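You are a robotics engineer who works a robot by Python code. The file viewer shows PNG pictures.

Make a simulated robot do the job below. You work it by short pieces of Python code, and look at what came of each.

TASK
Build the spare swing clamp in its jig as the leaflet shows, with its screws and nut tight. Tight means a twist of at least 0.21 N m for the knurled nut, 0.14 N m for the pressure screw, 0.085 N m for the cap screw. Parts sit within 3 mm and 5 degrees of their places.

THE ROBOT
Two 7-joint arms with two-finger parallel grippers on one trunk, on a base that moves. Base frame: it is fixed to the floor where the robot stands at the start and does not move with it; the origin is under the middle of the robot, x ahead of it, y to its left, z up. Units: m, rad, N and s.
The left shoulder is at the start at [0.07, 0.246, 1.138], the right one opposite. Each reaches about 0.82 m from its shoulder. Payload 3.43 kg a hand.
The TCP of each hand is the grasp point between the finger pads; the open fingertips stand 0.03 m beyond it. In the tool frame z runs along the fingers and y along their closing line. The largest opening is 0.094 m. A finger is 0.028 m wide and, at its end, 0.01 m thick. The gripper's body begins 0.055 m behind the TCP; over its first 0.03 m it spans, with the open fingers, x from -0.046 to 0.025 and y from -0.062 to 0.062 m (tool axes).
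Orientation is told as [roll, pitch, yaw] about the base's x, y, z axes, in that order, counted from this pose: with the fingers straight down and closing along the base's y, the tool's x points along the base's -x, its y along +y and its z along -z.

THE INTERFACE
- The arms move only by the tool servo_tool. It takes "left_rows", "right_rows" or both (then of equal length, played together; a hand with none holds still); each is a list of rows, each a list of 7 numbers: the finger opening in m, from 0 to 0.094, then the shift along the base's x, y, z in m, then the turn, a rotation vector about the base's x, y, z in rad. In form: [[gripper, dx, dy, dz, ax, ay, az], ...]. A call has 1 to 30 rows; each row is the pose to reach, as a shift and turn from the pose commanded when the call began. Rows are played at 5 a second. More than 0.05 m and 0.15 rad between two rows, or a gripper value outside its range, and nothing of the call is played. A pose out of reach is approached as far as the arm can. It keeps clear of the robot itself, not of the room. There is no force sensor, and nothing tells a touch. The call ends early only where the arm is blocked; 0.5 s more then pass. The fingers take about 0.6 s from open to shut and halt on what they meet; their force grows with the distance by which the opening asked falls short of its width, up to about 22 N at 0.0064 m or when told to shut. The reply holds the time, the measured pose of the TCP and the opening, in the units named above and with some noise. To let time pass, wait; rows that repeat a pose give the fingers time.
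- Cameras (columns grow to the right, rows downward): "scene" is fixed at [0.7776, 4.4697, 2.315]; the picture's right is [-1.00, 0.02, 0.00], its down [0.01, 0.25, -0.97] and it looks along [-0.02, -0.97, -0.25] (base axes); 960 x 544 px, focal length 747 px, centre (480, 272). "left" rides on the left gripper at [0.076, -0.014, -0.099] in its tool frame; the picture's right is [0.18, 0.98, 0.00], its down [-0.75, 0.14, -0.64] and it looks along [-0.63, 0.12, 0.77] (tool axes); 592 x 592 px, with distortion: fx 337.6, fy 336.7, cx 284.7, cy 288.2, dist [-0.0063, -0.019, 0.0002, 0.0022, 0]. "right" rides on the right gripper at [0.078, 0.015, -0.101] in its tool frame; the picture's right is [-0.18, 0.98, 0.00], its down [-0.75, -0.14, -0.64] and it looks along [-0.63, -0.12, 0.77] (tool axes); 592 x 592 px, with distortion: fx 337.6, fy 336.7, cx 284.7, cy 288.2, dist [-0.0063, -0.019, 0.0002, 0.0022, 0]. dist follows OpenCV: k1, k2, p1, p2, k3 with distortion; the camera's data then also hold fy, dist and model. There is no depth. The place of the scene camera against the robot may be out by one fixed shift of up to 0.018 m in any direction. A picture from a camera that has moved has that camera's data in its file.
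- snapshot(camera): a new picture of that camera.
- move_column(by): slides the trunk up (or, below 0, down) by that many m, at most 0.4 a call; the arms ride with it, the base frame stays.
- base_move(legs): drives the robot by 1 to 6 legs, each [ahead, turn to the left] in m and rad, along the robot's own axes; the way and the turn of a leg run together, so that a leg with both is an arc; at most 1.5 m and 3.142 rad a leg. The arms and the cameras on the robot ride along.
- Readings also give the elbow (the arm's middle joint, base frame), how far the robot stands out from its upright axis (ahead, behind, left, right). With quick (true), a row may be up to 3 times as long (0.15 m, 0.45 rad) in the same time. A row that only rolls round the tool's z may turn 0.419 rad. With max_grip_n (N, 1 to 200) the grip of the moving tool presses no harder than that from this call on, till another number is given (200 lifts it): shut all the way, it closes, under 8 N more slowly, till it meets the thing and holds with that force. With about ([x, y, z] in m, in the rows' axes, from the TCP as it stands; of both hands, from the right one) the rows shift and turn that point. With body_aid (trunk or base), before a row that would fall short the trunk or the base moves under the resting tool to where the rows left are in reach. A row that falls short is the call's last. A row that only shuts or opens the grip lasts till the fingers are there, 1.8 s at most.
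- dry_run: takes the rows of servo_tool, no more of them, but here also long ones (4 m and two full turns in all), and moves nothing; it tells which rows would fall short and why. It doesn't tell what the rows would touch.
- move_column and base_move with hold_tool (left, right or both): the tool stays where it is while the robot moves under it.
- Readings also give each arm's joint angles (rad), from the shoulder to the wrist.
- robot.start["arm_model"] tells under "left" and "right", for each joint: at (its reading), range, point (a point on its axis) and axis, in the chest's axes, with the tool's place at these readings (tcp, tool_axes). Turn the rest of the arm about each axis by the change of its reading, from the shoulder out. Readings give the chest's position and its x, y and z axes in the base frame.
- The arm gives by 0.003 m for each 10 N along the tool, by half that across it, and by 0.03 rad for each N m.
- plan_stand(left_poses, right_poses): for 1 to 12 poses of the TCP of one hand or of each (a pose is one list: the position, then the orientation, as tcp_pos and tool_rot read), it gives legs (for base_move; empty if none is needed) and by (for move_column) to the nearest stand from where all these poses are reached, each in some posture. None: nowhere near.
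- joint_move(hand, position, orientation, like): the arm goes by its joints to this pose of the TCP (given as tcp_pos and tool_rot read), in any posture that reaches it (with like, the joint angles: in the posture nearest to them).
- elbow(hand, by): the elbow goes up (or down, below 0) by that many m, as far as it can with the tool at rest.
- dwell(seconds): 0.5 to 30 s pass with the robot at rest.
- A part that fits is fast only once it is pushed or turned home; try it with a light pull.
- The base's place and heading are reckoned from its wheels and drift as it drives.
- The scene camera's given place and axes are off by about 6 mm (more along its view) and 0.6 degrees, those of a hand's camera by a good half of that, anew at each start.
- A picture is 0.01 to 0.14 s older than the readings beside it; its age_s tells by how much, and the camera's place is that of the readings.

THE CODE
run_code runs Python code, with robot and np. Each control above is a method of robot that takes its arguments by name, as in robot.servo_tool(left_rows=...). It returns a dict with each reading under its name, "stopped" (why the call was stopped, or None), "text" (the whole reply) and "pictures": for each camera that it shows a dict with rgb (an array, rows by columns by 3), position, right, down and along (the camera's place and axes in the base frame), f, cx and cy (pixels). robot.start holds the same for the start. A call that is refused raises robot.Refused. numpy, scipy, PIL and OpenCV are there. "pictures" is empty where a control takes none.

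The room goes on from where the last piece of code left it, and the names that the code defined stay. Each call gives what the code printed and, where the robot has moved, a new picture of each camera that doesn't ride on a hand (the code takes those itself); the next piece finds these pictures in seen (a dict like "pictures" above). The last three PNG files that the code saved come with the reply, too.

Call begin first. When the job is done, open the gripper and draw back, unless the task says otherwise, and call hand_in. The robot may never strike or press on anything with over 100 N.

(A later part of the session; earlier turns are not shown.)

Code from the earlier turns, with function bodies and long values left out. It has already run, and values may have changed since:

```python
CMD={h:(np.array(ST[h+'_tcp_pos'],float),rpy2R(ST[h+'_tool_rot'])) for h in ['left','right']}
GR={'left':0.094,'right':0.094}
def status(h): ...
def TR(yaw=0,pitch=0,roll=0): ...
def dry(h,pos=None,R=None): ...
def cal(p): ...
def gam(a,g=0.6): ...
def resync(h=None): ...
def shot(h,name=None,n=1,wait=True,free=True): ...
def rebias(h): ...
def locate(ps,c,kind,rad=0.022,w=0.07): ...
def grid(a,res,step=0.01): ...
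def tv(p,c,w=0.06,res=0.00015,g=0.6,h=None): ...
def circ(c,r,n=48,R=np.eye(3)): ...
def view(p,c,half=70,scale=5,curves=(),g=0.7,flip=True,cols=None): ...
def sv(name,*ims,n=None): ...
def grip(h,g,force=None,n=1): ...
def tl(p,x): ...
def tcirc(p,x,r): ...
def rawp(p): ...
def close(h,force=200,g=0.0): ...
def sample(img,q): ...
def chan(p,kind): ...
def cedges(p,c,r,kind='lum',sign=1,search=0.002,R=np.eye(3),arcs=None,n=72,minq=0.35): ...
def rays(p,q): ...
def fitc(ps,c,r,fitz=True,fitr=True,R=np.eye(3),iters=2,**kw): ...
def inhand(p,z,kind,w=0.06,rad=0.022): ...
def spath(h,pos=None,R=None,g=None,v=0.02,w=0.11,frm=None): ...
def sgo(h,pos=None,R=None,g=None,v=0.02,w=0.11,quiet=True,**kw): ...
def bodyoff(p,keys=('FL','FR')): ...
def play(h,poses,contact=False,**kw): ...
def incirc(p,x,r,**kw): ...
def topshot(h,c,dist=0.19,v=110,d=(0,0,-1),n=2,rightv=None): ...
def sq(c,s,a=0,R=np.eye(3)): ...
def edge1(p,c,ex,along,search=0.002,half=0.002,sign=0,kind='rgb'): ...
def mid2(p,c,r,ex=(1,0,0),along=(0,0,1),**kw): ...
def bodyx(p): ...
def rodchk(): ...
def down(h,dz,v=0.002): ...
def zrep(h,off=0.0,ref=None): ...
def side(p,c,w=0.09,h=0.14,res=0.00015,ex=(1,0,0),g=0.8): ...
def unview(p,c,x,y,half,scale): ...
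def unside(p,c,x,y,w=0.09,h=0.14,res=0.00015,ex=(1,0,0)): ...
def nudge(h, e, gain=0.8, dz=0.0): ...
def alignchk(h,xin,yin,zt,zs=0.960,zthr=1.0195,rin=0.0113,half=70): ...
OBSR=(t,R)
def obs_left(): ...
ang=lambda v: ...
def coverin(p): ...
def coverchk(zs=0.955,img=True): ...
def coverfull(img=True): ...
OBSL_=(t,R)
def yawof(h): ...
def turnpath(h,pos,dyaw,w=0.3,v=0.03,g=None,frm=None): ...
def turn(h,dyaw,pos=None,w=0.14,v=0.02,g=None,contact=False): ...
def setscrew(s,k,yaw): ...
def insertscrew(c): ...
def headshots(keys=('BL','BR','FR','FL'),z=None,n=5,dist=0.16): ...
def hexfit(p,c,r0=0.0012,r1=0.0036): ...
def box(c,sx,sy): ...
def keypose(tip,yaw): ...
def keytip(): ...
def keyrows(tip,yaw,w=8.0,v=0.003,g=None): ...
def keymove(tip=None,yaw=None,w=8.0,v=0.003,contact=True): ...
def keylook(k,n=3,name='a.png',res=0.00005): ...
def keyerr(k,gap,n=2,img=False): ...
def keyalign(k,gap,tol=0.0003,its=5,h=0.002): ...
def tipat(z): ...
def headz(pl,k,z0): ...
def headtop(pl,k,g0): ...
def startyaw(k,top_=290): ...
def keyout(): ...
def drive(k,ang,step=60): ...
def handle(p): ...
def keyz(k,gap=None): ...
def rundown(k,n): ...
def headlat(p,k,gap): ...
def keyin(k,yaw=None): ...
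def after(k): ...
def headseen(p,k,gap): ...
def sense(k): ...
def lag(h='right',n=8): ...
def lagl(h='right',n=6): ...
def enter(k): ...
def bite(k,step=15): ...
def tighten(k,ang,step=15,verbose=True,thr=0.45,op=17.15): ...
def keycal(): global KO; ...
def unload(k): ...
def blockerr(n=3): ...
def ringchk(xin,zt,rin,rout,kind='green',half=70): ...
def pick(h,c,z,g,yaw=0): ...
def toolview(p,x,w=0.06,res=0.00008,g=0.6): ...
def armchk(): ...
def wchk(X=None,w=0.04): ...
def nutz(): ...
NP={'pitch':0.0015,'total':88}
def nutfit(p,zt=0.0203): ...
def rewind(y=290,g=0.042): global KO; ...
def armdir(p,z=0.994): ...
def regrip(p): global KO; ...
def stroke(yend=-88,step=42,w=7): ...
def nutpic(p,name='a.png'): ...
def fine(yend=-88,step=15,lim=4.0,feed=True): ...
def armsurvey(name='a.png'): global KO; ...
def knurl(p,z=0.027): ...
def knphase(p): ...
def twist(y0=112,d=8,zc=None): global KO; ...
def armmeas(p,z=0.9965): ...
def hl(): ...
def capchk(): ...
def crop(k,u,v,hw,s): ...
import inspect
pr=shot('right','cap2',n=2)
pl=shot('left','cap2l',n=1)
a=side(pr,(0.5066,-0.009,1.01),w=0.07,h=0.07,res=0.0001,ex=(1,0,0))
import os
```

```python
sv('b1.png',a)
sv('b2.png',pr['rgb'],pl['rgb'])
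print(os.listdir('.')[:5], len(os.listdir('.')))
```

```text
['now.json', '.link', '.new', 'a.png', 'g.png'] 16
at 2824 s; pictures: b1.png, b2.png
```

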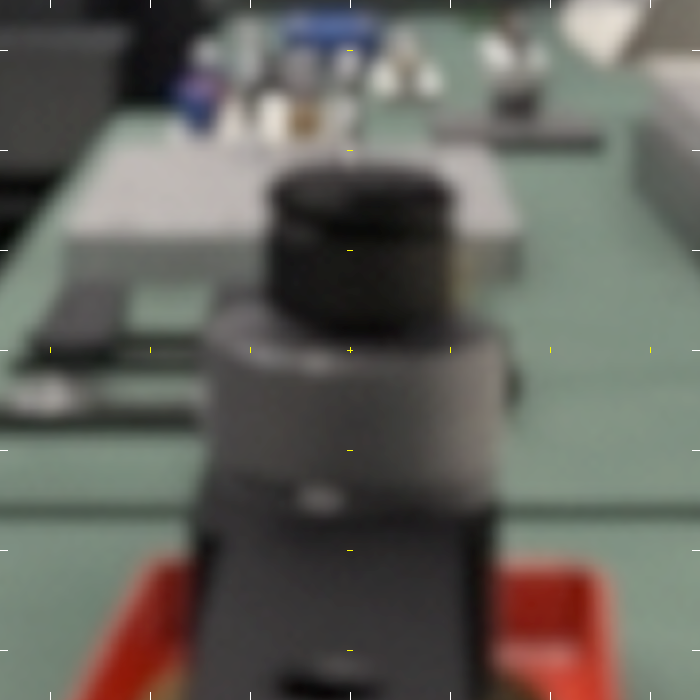

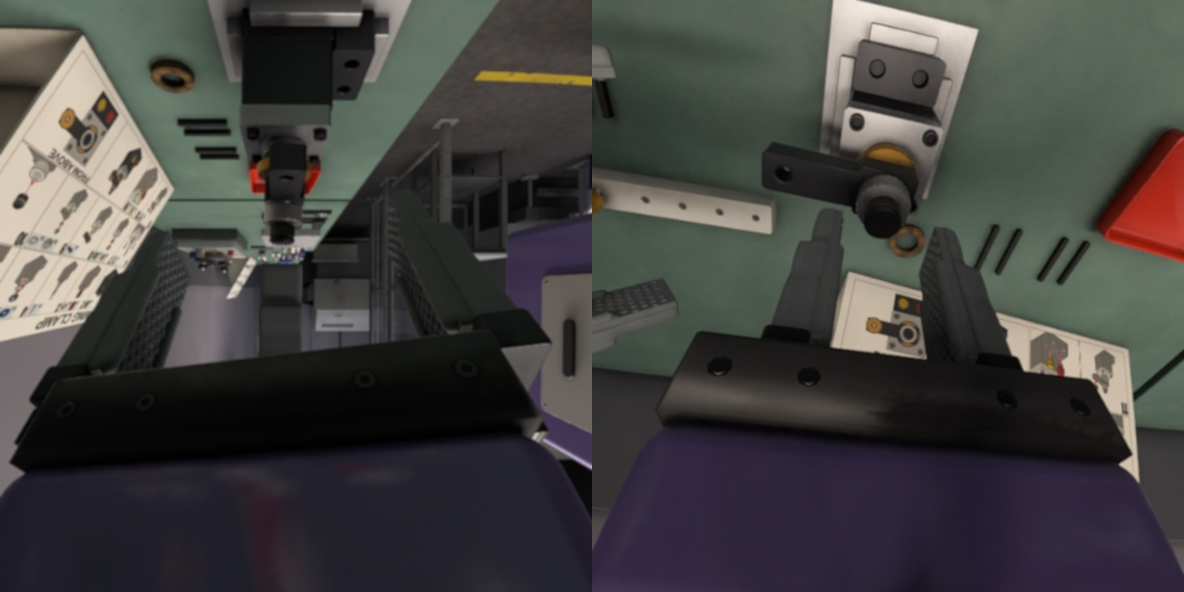

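```python
close('left')
sgo('left',(0.5075,-0.009,1.062),v=0.01)
zrep('left')
for z in [1.058,1.056,1.054,1.052,1.050,1.048]:
    sgo('left',(0.5075,-0.009,z),v=0.003)
    print(z,end=' '); status('left')
pr=shot('right','cap3',n=2)
a3=side(pr,(0.5066,-0.009,1.01),w=0.07,h=0.07,res=0.0001,ex=(1,0,0))
sv('b1.png',a,a3)
```

```text
z meas 126.5 cmd 126.5 dxy [-0.9 -0.6] open 0.0
1.058 left pos [ 0.5081 -0.0094  1.0588] rpy [ 0.2  0.1 -0.2] open 0.0 err mm [ 0.6 -0.4  0.8] deg [ 0.17  0.11 -0.21] q [ 2.25  0.29  1.17  1.8  -0.51 -1.54  1.75] stop None
1.056 left pos [ 0.508  -0.0095  1.0587] rpy [ 0.2  0.1 -0.2] open 0.0 err mm [ 0.5 -0.5  2.7] deg [ 0.17  0.11 -0.21] q [ 2.25  0.29  1.17  1.8  -0.51 -1.54  1.75] stop None
WARN off left [ 0.5 -0.4  4.6] 0.3
1.054 left pos [ 0.508  -0.0094  1.0586] rpy [ 0.2  0.1 -0.2] open 0.0 err mm [ 0.5 -0.4  4.6] deg [ 0.17  0.11 -0.21] q [ 2.25  0.29  1.17  1.8  -0.51 -1.54  1.75] stop None
WARN off left [ 0.4 -0.4  6.6] 0.28
1.052 left pos [ 0.5079 -0.0094  1.0586] rpy [ 0.2  0.  -0.2] open 0.0 err mm [ 0.4 -0.4  6.6] deg [ 0.17 -0.   -0.21] q [ 2.25  0.29  1.16  1.8  -0.51 -1.54  1.75] stop None
WARN off left [ 0.2 -0.3  8.5] 0.24
1.05 left pos [ 0.5077 -0.0093  1.0585] rpy [ 0.1  0.  -0.2] open 0.0 err mm [ 0.2 -0.3  8.5] deg [ 0.11 -0.   -0.21] q [ 2.25  0.29  1.16  1.8  -0.51 -1.54  1.75] stop None
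WARN off left [ 0.2 -0.2 10.4] 0.24
1.048 left pos [ 0.5077 -0.0092  1.0584] rpy [ 0.1  0.  -0.2] open 0.0 err mm [ 0.2 -0.2 10.4] deg [ 0.11 -0.   -0.21] q [ 2.25  0.29  1.16  1.8  -0.51 -1.53  1.75] stop None
at 2831 s; pictures: scene, b1.png
```

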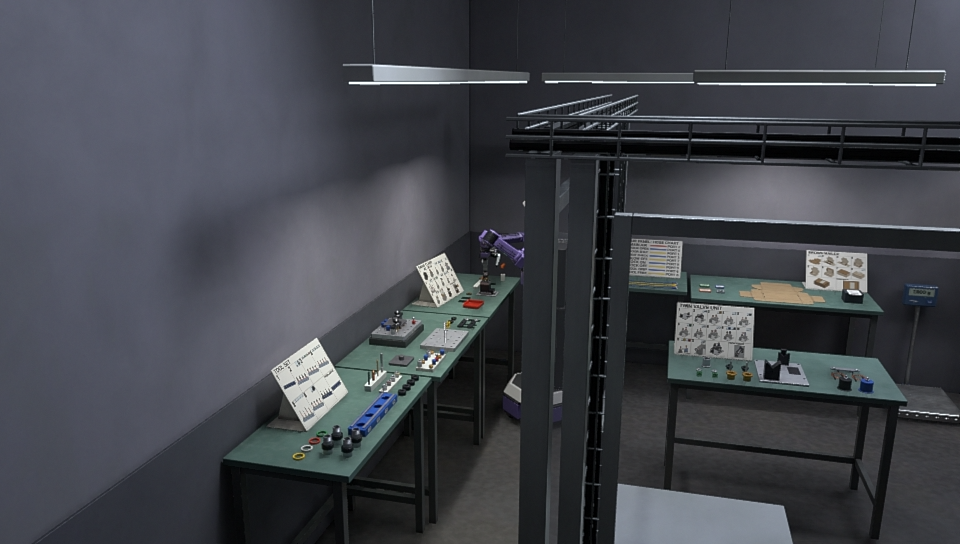

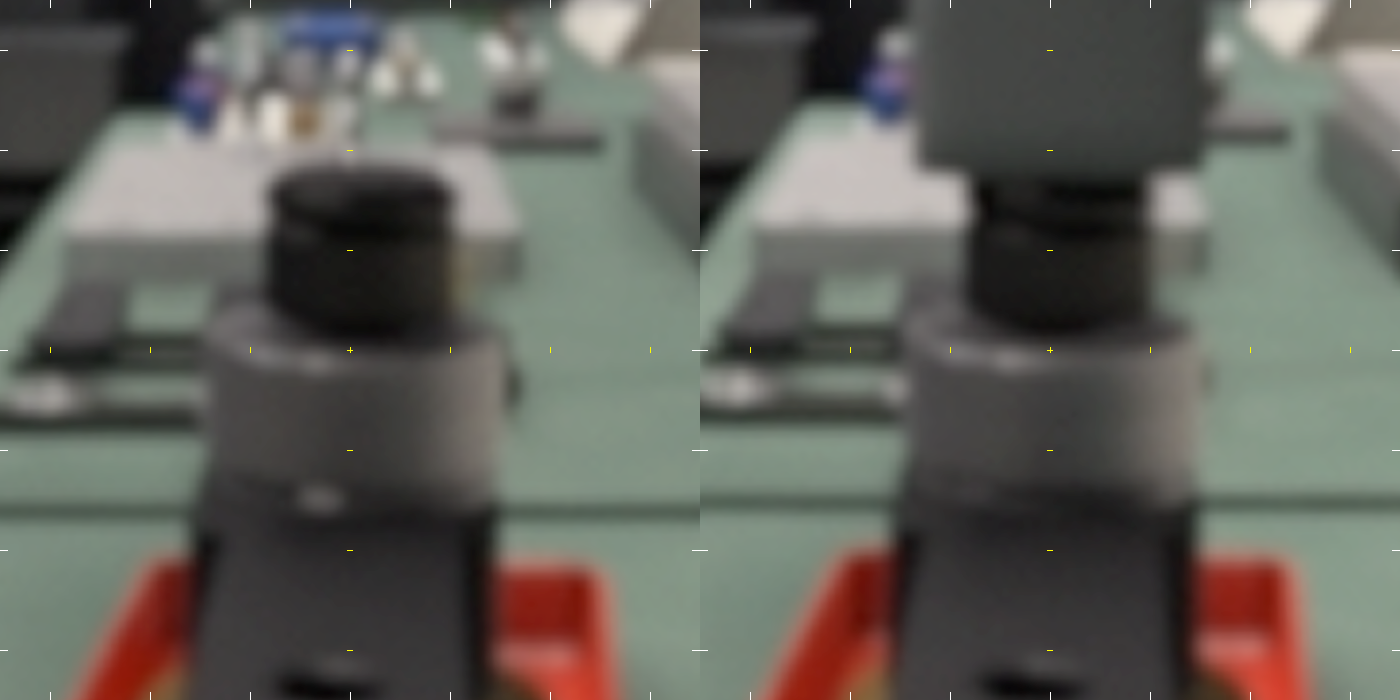

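```python
robot.dwell(seconds=0.7)
sgo('left',(0.5075,-0.009,1.058),v=0.005)
sgo('left',(0.5075,-0.009,1.085),v=0.01)
status('left')
pr=shot('right','cap4',n=2)
a4=side(pr,(0.5066,-0.009,1.01),w=0.07,h=0.07,res=0.0001,ex=(1,0,0))
sv('b1.png',a,a4)
```

```text
left pos [ 0.5078 -0.0081  1.0855] rpy [ 0.1 -0.1 -0.1] open 0.0 err mm [0.3 0.9 0.5] deg [ 0.11 -0.06 -0.1 ] q [ 2.3   0.29  1.19  1.77 -0.43 -1.6   1.75] stop None
at 2835 s; pictures: scene, b1.png
```

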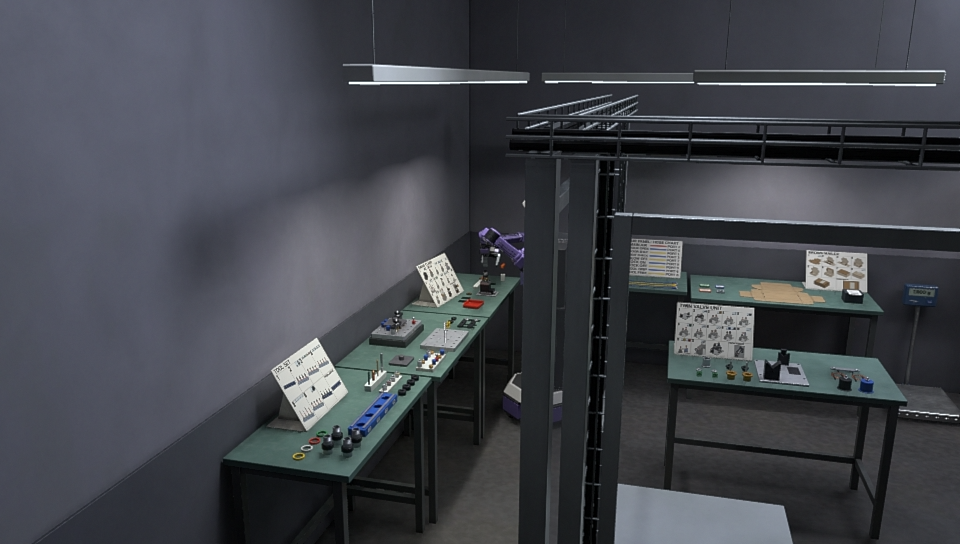

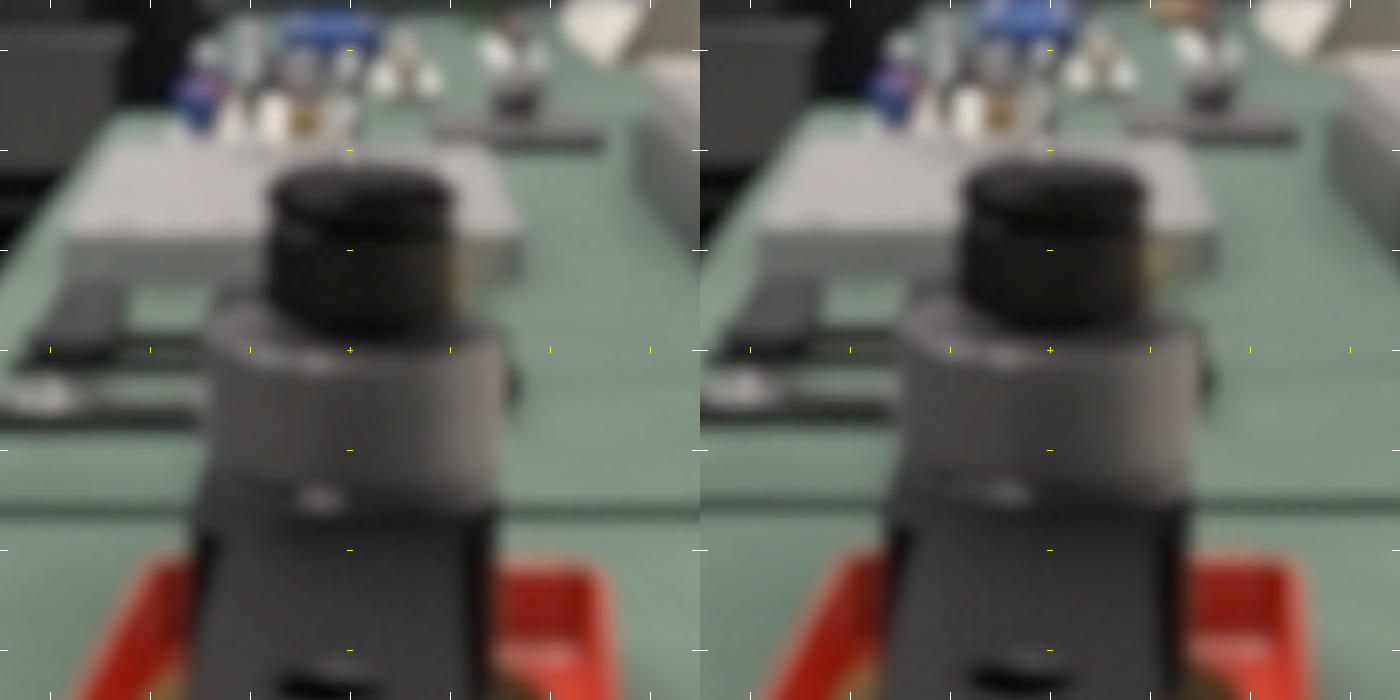

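```python
grip('left',0.034)
sgo('left',(0.5075,-0.009,1.049),v=0.008)
status('left')
close('left',force=1)
robot.dwell(seconds=1.5)
status('left')
pr=shot('right','cap5',n=2)
a5=side(pr,(0.5066,-0.009,1.01),w=0.05,h=0.07,res=0.0001,ex=(1,0,0))
ims=[a5]
for z in [1.051,1.053]:
    sgo('left',(0.5075,-0.009,z),v=0.002)
    status('left')
    pr=shot('right','cap6',n=2)
    ims.append(side(pr,(0.5066,-0.009,1.01),w=0.05,h=0.07,res=0.0001,ex=(1,0,0)))
sv('b1.png',*ims)
```

```text
left pos [ 0.5067 -0.0087  1.0493] rpy [ 0.1 -0.1 -0.1] open 0.0341 err mm [-0.8  0.3  0.3] deg [ 0.11 -0.06 -0.1 ] q [ 2.24  0.29  1.16  1.81 -0.53 -1.52  1.75] stop None
left pos [ 0.5068 -0.0084  1.0489] rpy [ 0.2  0.1 -0.1] open 0.0198 err mm [-0.7  0.6 -0.1] deg [ 0.17  0.06 -0.1 ] q [ 2.24  0.29  1.16  1.81 -0.53 -1.52  1.75] stop None
left pos [ 0.5069 -0.0085  1.0491] rpy [ 0.2  0.1 -0.1] open 0.0199 err mm [-0.6  0.5 -1.9] deg [ 0.17  0.06 -0.1 ] q [ 2.24  0.28  1.16  1.81 -0.52 -1.52  1.75] stop None
left pos [ 0.5073 -0.0091  1.0516] rpy [ 0.2  0.2 -0.1] open 0.0201 err mm [-0.2 -0.1 -1.4] deg [ 0.17  0.17 -0.1 ] q [ 2.24  0.29  1.16  1.81 -0.52 -1.53  1.75] stop None
at 2843 s; pictures: scene, b1.png
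```

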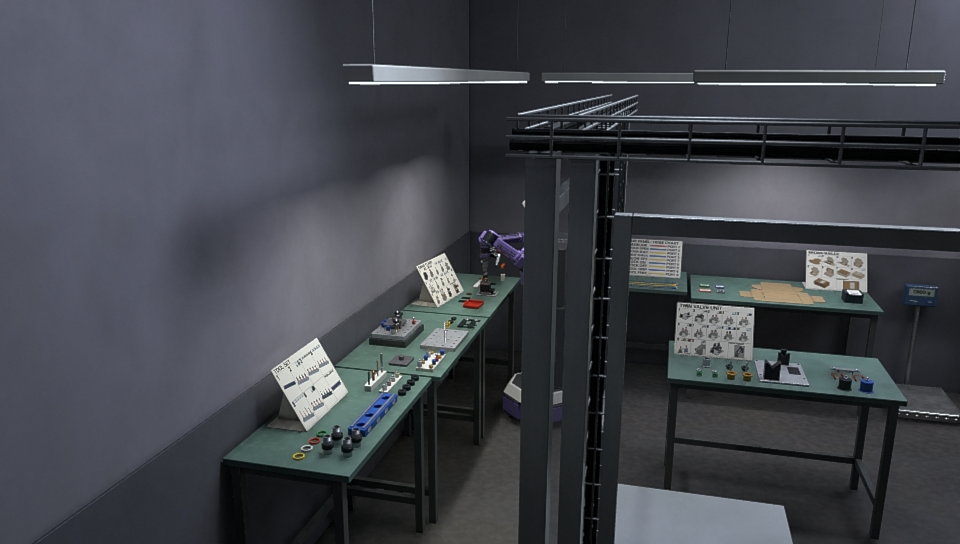

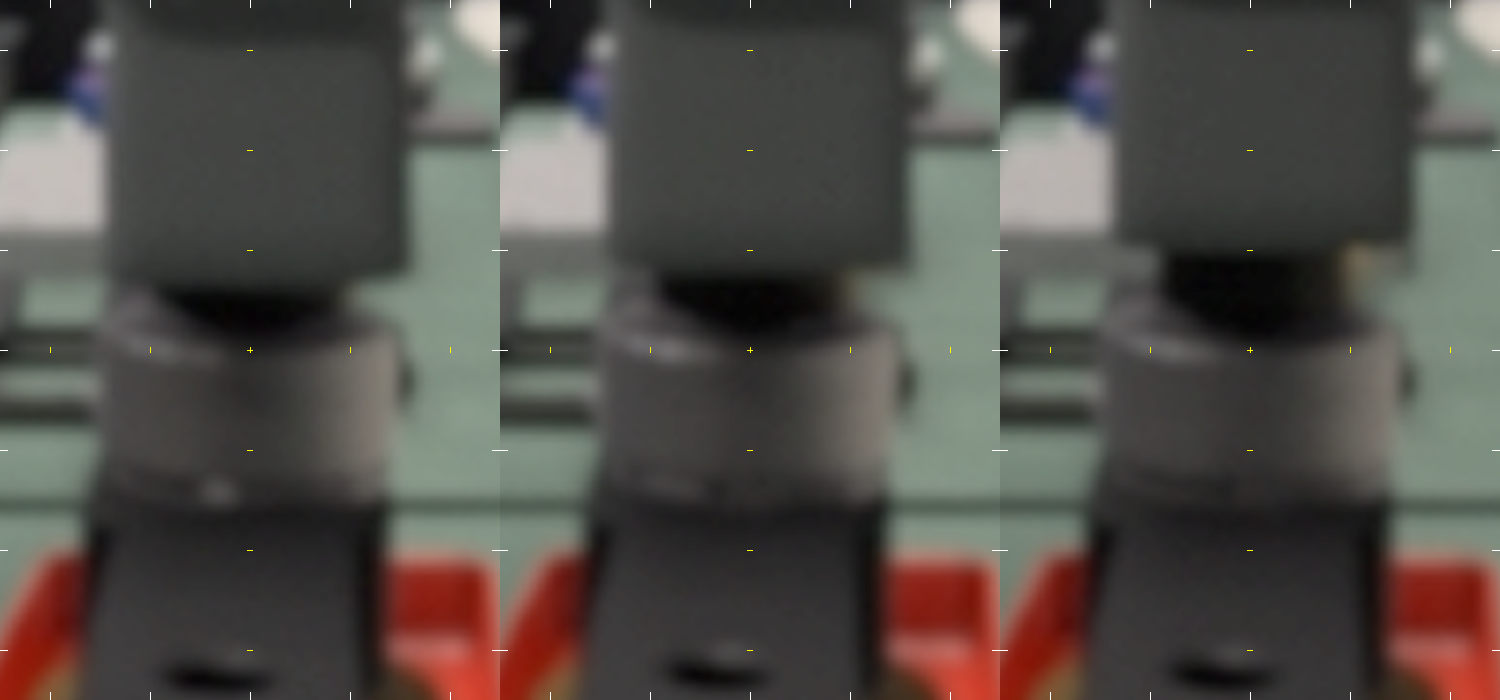

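```python
grip('left',0.036,force=200)
sgo('left',(0.5075,-0.009,1.072),v=0.01)
close('left')
sgo('left',(0.5075,-0.009,1.061),v=0.008)
for z in [1.058,1.055,1.052]:
    sgo('left',(0.5075,-0.009,z),v=0.003)
    print(z,end=' '); status('left')
sgo('left',(0.5075,-0.009,1.060),v=0.005)
sgo('left',(0.5075,-0.009,1.10),v=0.02)
pr=shot('right','cap7',n=2)
a7=side(pr,(0.5066,-0.009,1.01),w=0.07,h=0.07,res=0.0001,ex=(1,0,0))
sv('b1.png',a4,a7)
print(OBSL_, OBSR)
```

```text
1.058 left pos [ 0.5073 -0.0104  1.058 ] rpy [ 0.2  0.1 -0.1] open 0.0002 err mm [-0.2 -1.4  0. ] deg [ 0.17  0.06 -0.1 ] q [ 2.25  0.29  1.17  1.8  -0.5  -1.55  1.75] stop None
1.055 left pos [ 0.5076 -0.0086  1.058 ] rpy [ 0.2  0.1 -0.1] open 0.0002 err mm [0.1 0.4 3. ] deg [ 0.17  0.06 -0.1 ] q [ 2.25  0.29  1.17  1.8  -0.51 -1.54  1.75] stop None
WARN off left [0.  0.5 5.9] 0.21
1.052 left pos [ 0.5075 -0.0085  1.0579] rpy [ 0.2 -0.1 -0.1] open 0.0002 err mm [0.  0.5 5.9] deg [ 0.17 -0.06 -0.1 ] q [ 2.25  0.29  1.17  1.8  -0.51 -1.54  1.75] stop None
(array([0.5075, 0.1514, 1.0632]), array([[ 0.1837,  0.983 ,  0.0022],
       [ 0.6164, -0.1135, -0.7792],
       [-0.7657,  0.1445, -0.6268]])) (array([ 0.5072, -0.1408,  1.0604]), array([[ 0.1812, -0.9835,  0.0013],
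       [-0.6316, -0.1153,  0.7667],
       [-0.7539, -0.1397, -0.642 ]]))
at 2852 s; pictures: scene, b1.png
```

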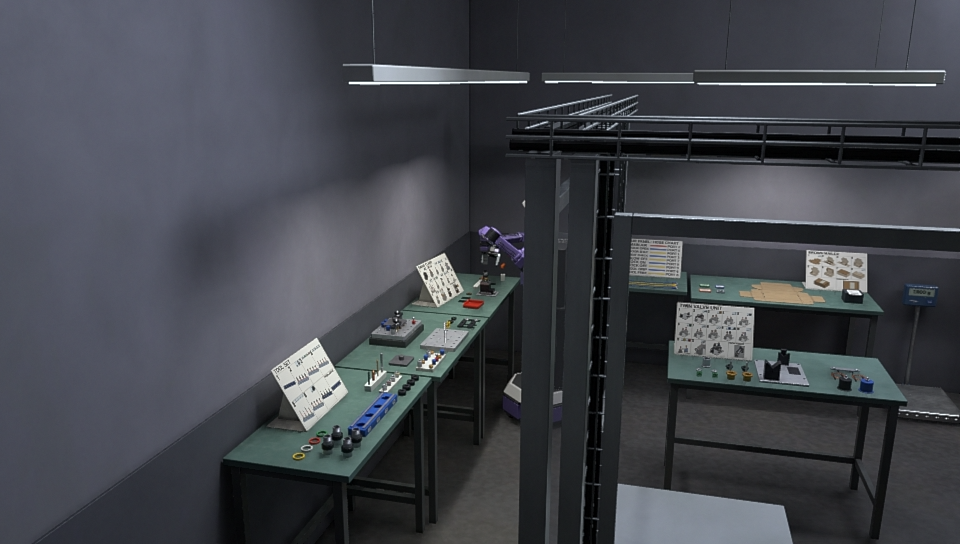

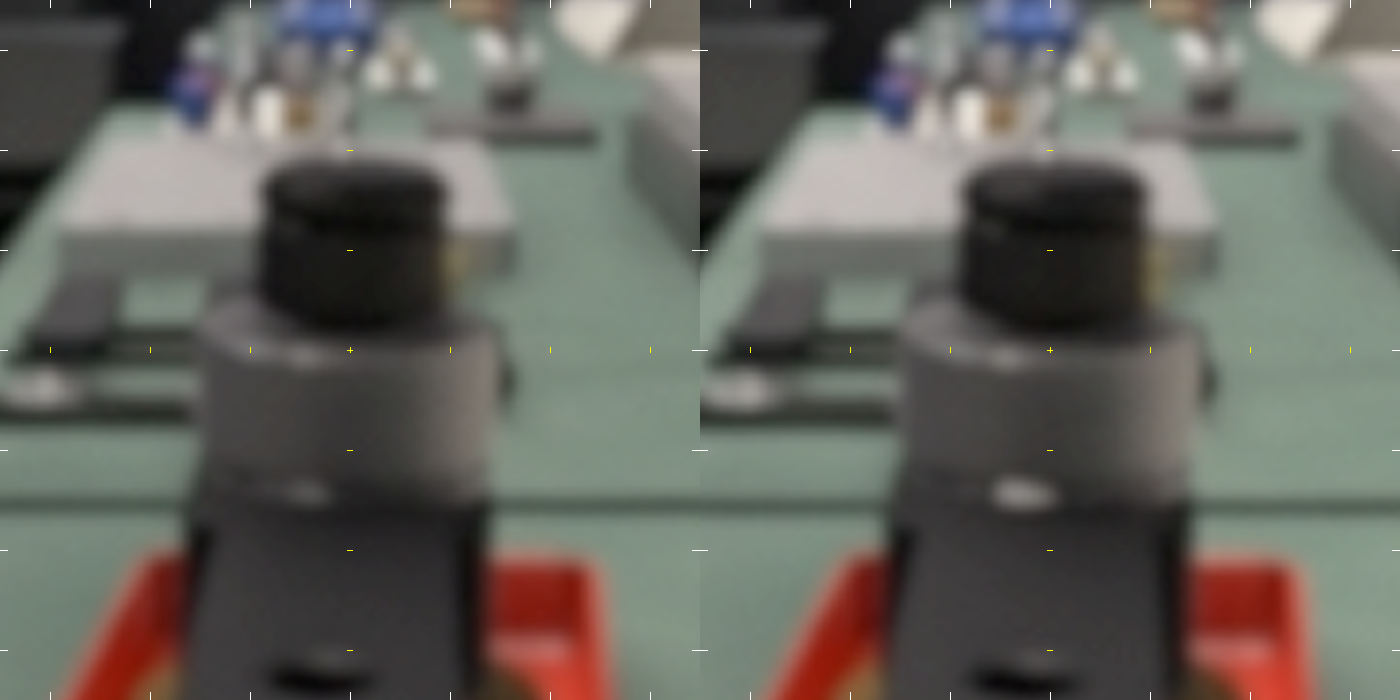

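```python
sgo('left',(0.48,0.20,1.12),TR(0),g=0.094,v=0.04)
status('left')
sgo('right',(0.51,-0.2,1.08),TR(70,-20),v=0.02)
sgo('right',(0.505,-0.10,1.075),TR(90),v=0.02)
sgo('right',(0.505,-0.072,1.060),TR(90),v=0.02)
status('right')
p1=shot('right','h90',n=2)
sv('b1.png',tv(p1,(0.505,-0.05,0.9965),w=0.12,res=0.00015),p1['rgb'])
```

```text
left pos [0.4794 0.1997 1.1197] rpy [ 0.1 -0.1 -0.2] open 0.0938 err mm [-0.6 -0.3 -0.3] deg [ 0.11 -0.06 -0.21] q [ 2.52  1.    1.04  2.14 -0.38 -1.93  1.65] stop None
right pos [ 0.5031 -0.0736  1.0604] rpy [ 0.1  0.3 90.1] open 0.0935 err mm [-1.9 -1.6  0.4] deg [-0.29  0.11  0.08] q [ 2.15  0.57  1.26  1.97 -0.59 -1.71  0.22] stop None
at 2860 s; pictures: scene, b1.png
```

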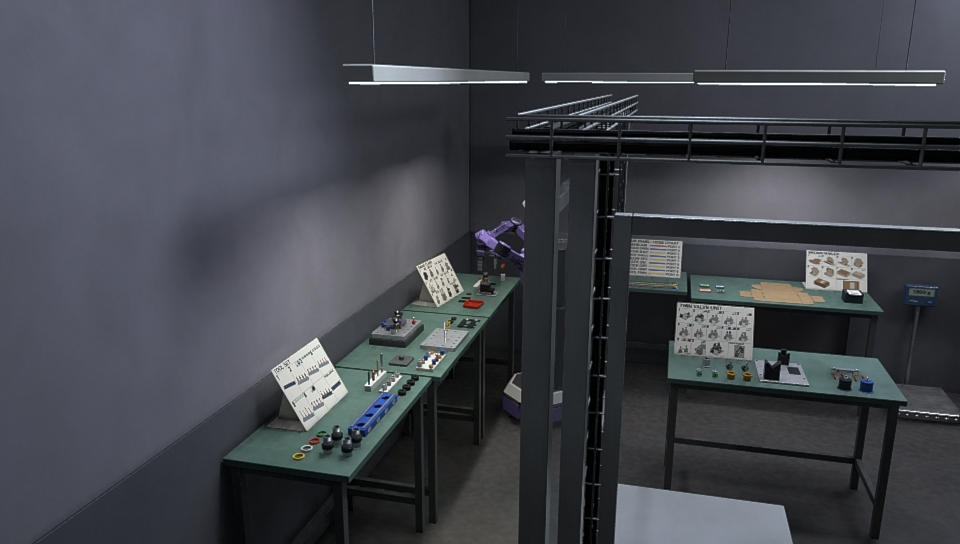

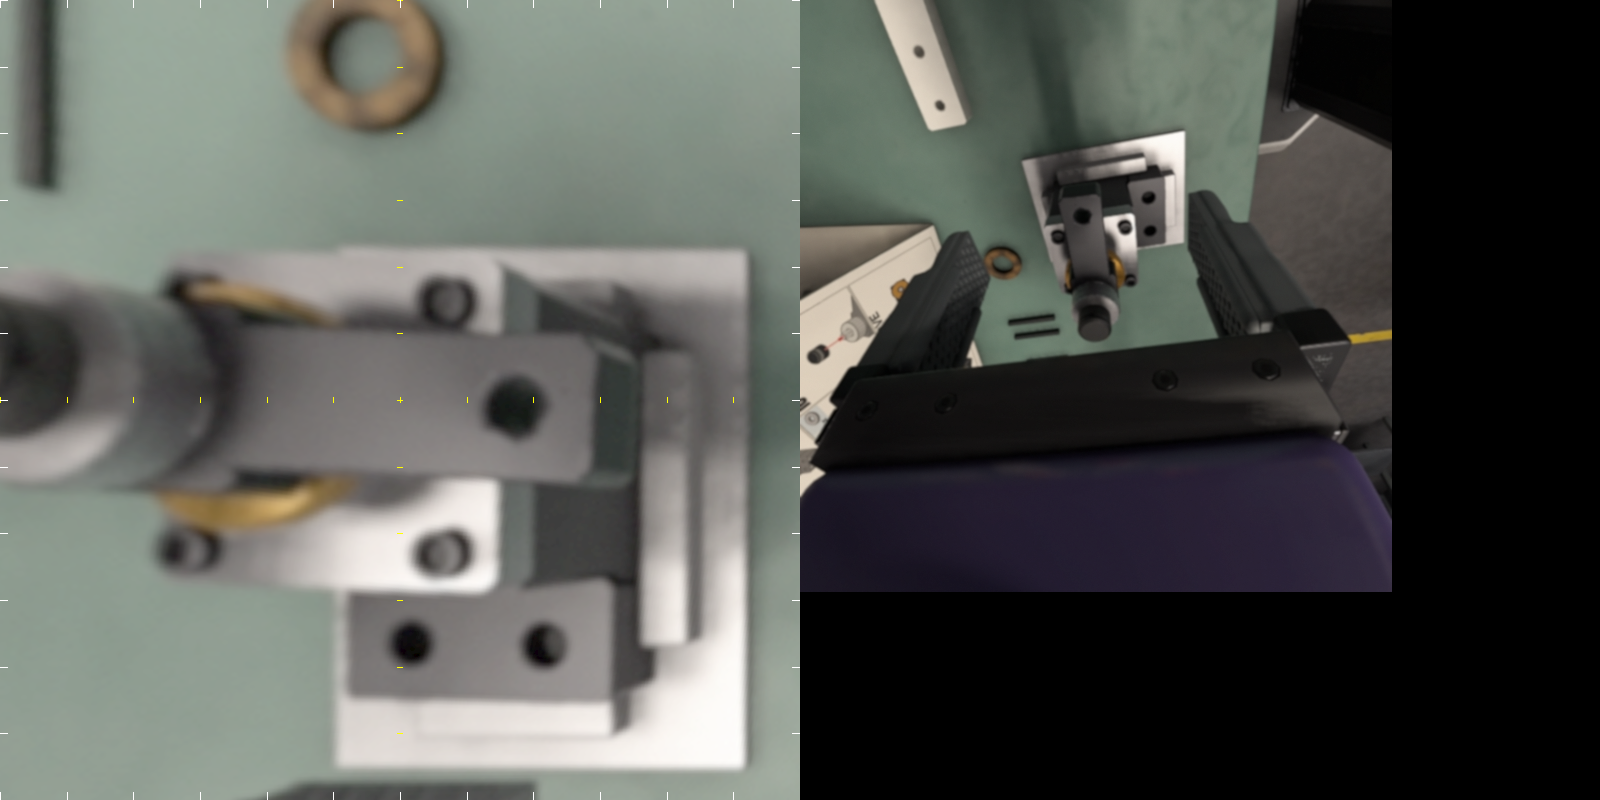

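```python
sgo('right',(0.504,-0.0676,1.066),TR(90),g=0.06,v=0.02)
ps=[p1]
turn('right',-90)
status('right')
p2=shot('right','h0',n=2)
turn('right',180)
status('right')
p3=shot('right','h180',n=2)
ps=[p1,p2,p3]
ims=[tv(p,(0.504,-0.0676,0.9965),w=0.04,res=0.00008) for p in ps]
sv('b1.png',*ims)
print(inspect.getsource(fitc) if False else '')
for p in ps:
    try: print(fitc([p],(0.504,-0.0676,0.9965),0.0045,fitz=False))
    except Exception as e: print(e)
try: print(fitc(ps,(0.504,-0.0676,0.9965),0.0045))
except Exception as e: print(e)
```

```text
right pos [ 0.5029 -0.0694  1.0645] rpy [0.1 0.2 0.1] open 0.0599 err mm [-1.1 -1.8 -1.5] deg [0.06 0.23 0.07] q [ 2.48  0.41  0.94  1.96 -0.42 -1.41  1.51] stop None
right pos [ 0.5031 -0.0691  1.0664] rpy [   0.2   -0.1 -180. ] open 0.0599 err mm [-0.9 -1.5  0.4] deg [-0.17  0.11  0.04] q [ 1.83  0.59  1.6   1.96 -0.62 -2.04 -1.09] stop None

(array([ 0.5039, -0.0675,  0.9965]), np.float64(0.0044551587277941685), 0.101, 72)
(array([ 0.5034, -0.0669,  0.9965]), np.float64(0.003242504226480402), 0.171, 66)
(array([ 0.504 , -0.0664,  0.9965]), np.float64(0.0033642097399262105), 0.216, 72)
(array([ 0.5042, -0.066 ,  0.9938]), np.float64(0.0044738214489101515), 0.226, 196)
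at 2871 s; pictures: scene, b1.png
```

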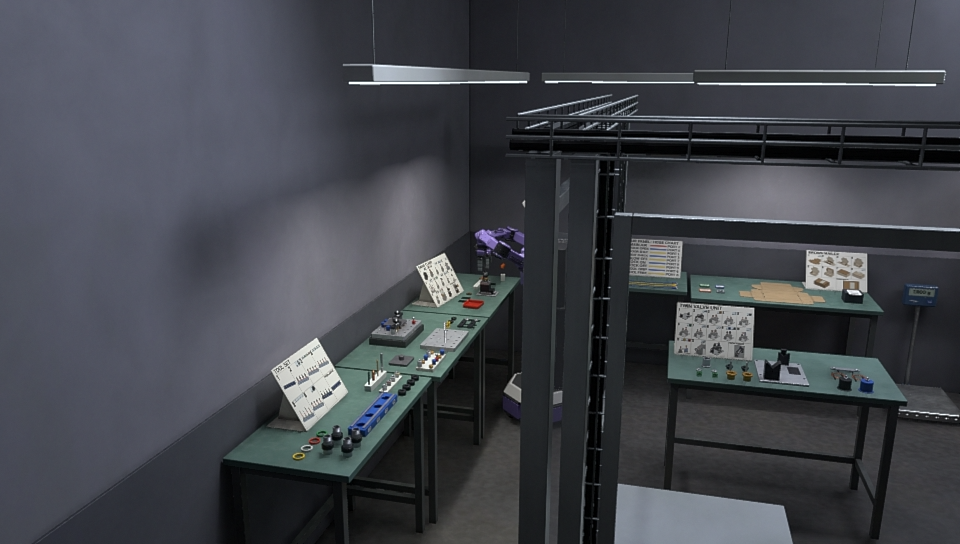

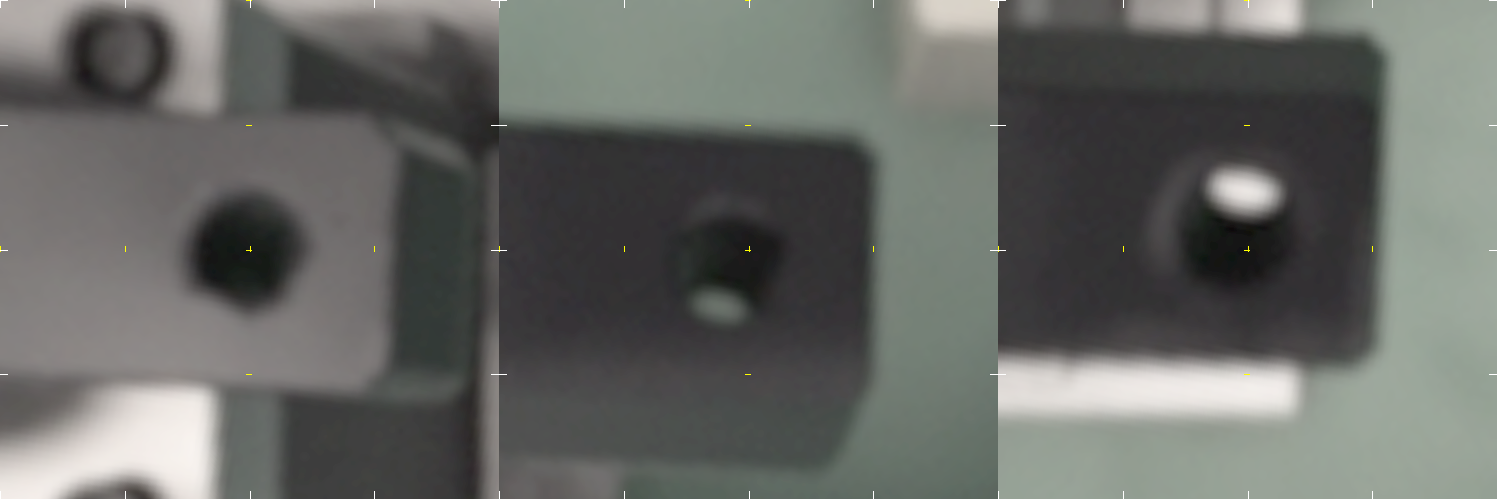

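```python
HP=np.array([0.5041,-0.066])
turn('right',-90)
sgo('right',(0.56,-0.20,1.05),TR(90),g=0.05,v=0.03)
sgo('right',(0.604,-0.268,0.97),TR(90),v=0.025)
status('right')
q1=shot('right','ps90',n=2)
turn('right',-90)
status('right')
q2=shot('right','ps0',n=2)
sv('b1.png',tv(q1,(0.604,-0.29,0.895),w=0.15,res=0.0002),tv(q2,(0.604,-0.29,0.895),w=0.15,res=0.0002))
sv('b2.png',q1['rgb'],q2['rgb'])
```

```text
right pos [ 0.6034 -0.2698  0.9686] rpy [ 0.1  0.  90.1] open 0.0495 err mm [-0.6 -1.8 -1.4] deg [-0.    0.11  0.08] q [ 1.9   0.96  1.18  1.77 -0.89 -1.71 -0.31] stop None
right pos [ 0.6038 -0.2695  0.9686] rpy [-0.1  0.  -0.1] open 0.0495 err mm [-0.2 -1.5 -1.4] deg [-0.11  0.   -0.1 ] q [ 2.08  0.9   0.95  1.77 -0.84 -1.57  1.19] stop None
at 2881 s; pictures: scene, b1.png, b2.png
```

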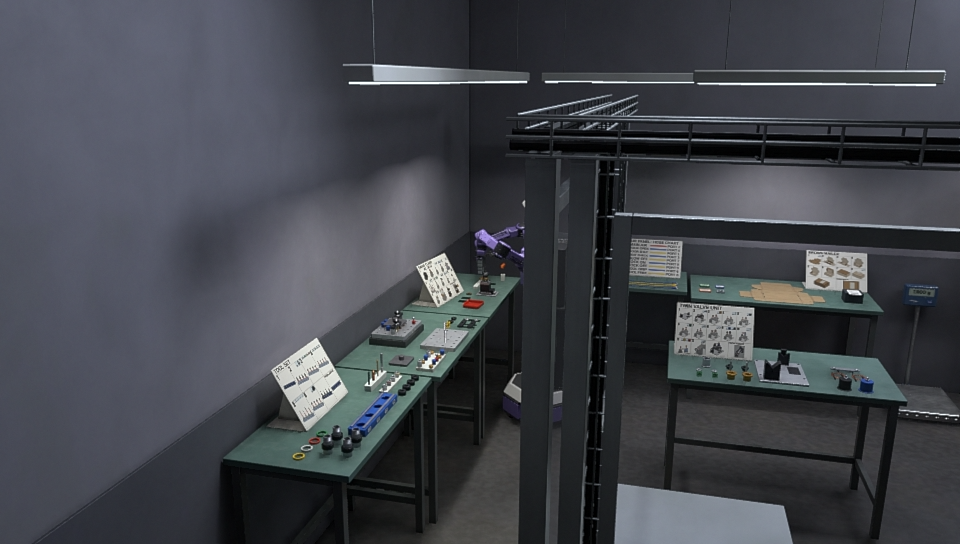

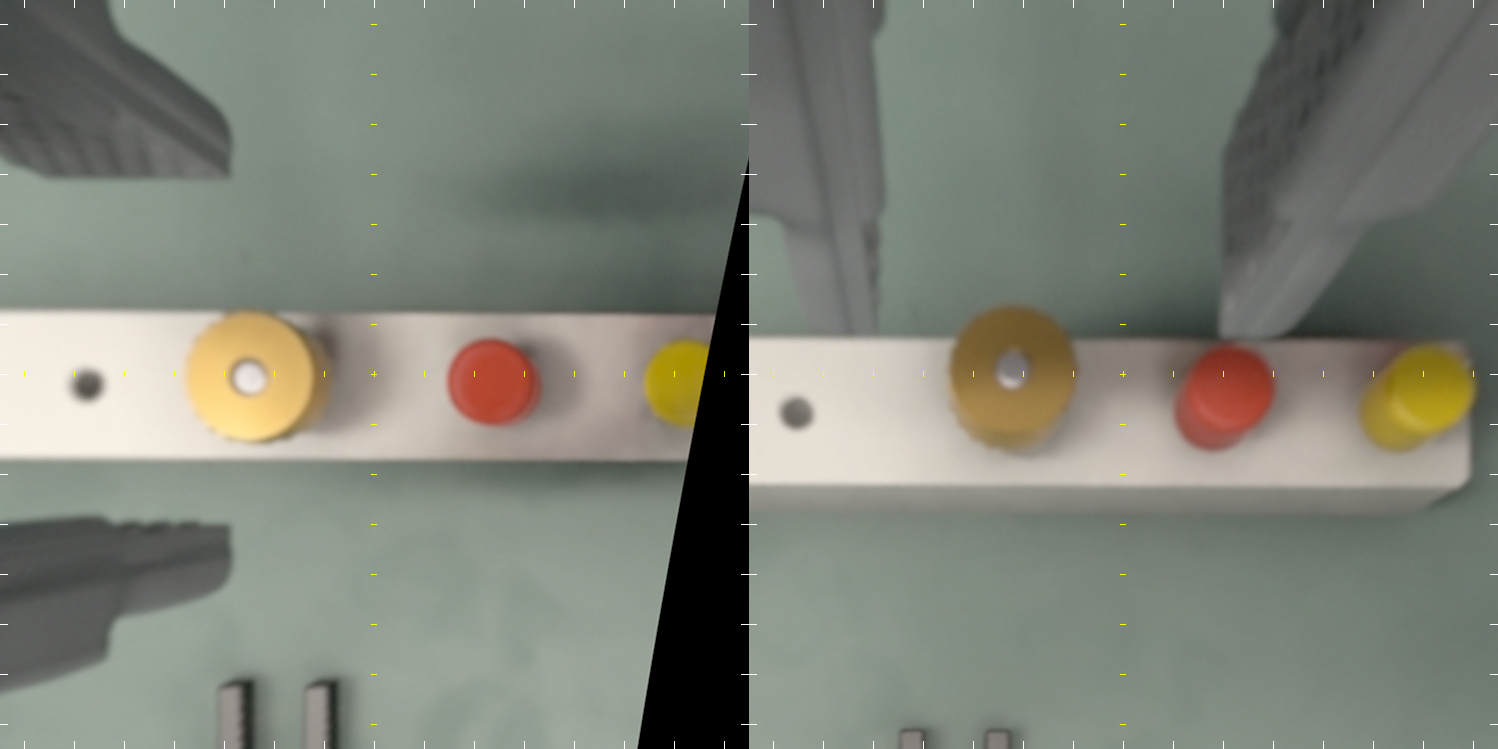

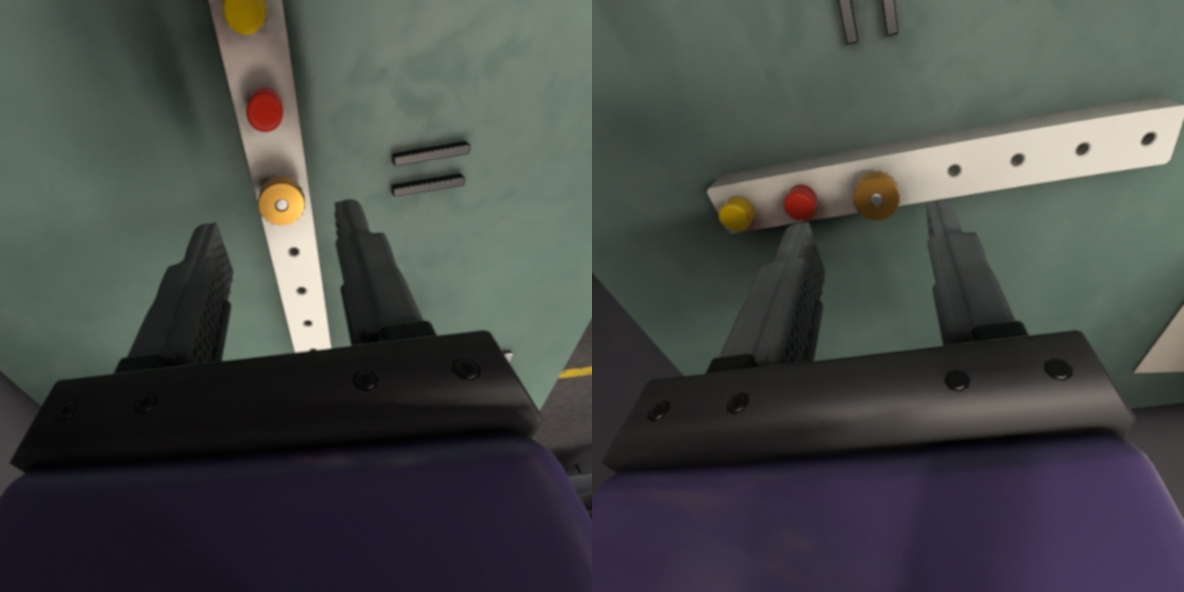

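```python
print(fitc([q1,q2],(0.603,-0.2678,0.901),0.0034))
print(fitc([q1,q2],(0.603,-0.2678,0.901),0.012))
R_=TR(-25,-35); pos_=np.array([0.555,-0.248,0.945])
print(dry('right',pos_,R_))
sgo('right',(0.57,-0.25,0.98),TR(-25),g=0.094,v=0.02)
sgo('right',pos_,R_,v=0.02)
status('right')
q3=shot('right','psS',n=2)
print(q3['position'])
sv('b1.png',side(q3,(0.603,-0.29,0.89),w=0.14,h=0.06,res=0.00012,ex=(0,-1,0)),q3['rgb'])
```

```text
(array([ 0.6027, -0.2688,  0.9035]), np.float64(0.003979053222236999), 0.045, 82)
(array([ 0.6023, -0.2675,  0.9006]), np.float64(0.012498345393292821), 0.159, 92)
every row is in reach
right pos [ 0.553  -0.2499  0.945 ] rpy [ -0.1 -34.8 -24.9] open 0.094 err mm [-2.  -1.9  0. ] deg [0.05 0.22 0.06] q [ 2.24  0.93  0.69  2.34 -1.73 -1.44  2.33] stop None
[ 0.4494 -0.1816  0.9828]
at 2885 s; pictures: scene
```

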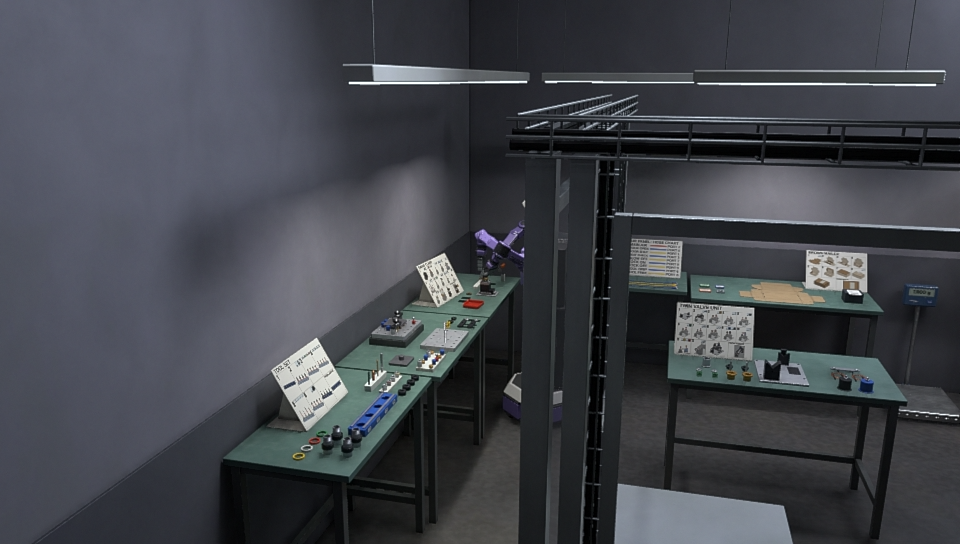

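```python
ex=(-np.sin(np.radians(29)),-np.cos(np.radians(29)),0)
sv('b1.png',side(q3,(0.6023,-0.2675,0.89),w=0.05,h=0.06,res=0.00008,ex=ex),side(q3,(0.603,-0.33,0.89),w=0.08,h=0.06,res=0.00008,ex=(0,-1,0)))
sv('b2.png',q3['rgb'])
```

```text
at 2885 s; pictures: b1.png, b2.png
```

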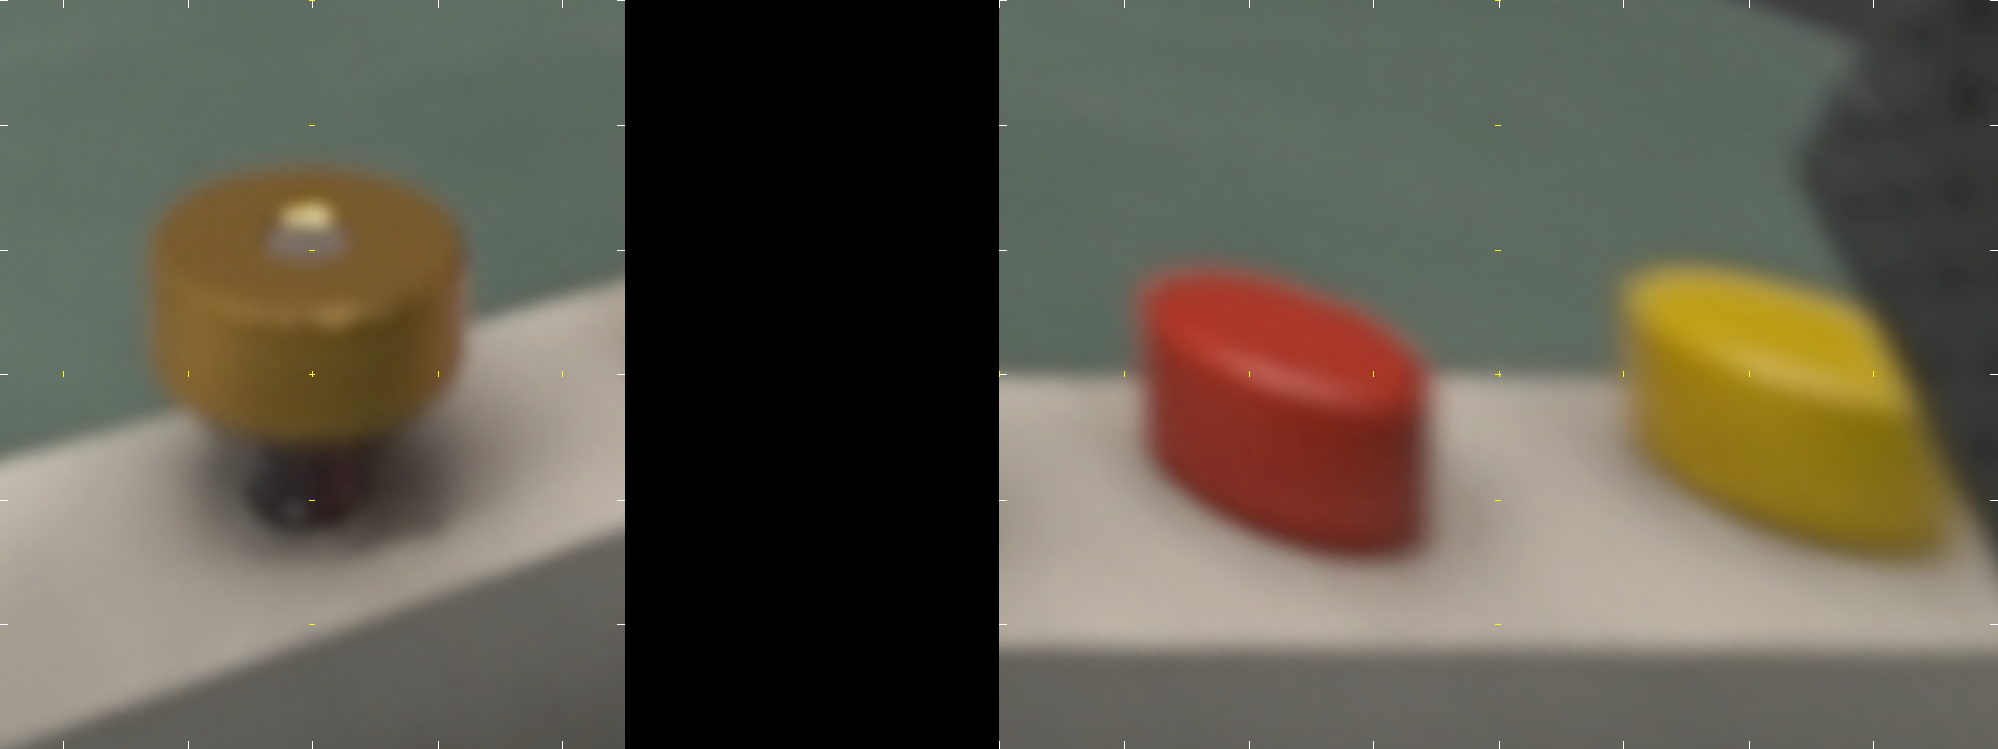

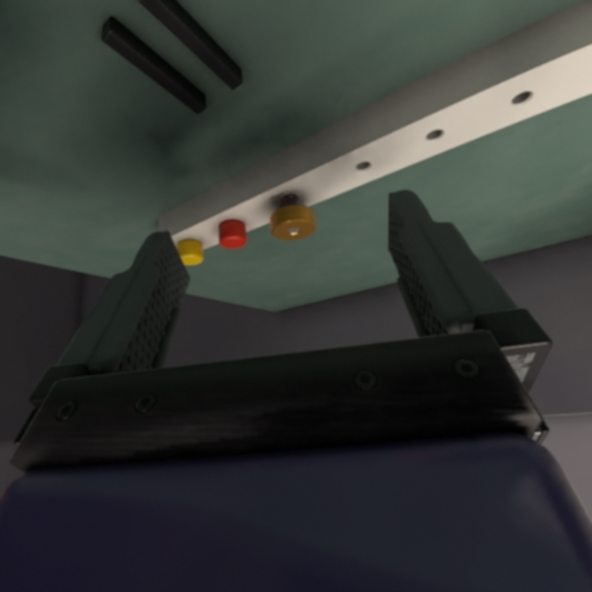

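```python
print(NP)
PSC=np.array([0.6023,-0.2675])
sgo('right',(0.58,-0.255,0.985),TR(-25),v=0.02)
sgo('right',(0.6023,-0.2675,0.97),TR(0),g=0.04,v=0.02)
turn('right',90)
p=pick('right',PSC,0.9235,0.038,yaw=90)
x0=p['tool'][1].T@(np.r_[PSC,0.9005]-p['tool'][0]); print(x0)
print(incirc(p,x0,0.0125))
sv('b1.png',toolview(p,x0,w=0.06),p['rgb'])
```

```text
{'pitch': 0.0015, 'total': 1467}
err above [-1.  -0.7 -0.4]
at [ 0.6019 -0.2682  0.9238] tips above bench 31.8
[-0.0008 -0.0004  0.0233]
(array([ 0.0004, -0.0013,  0.0233]), np.float64(0.013128086165203187), 0.1, 43)
at 2897 s; pictures: scene, b1.png
```

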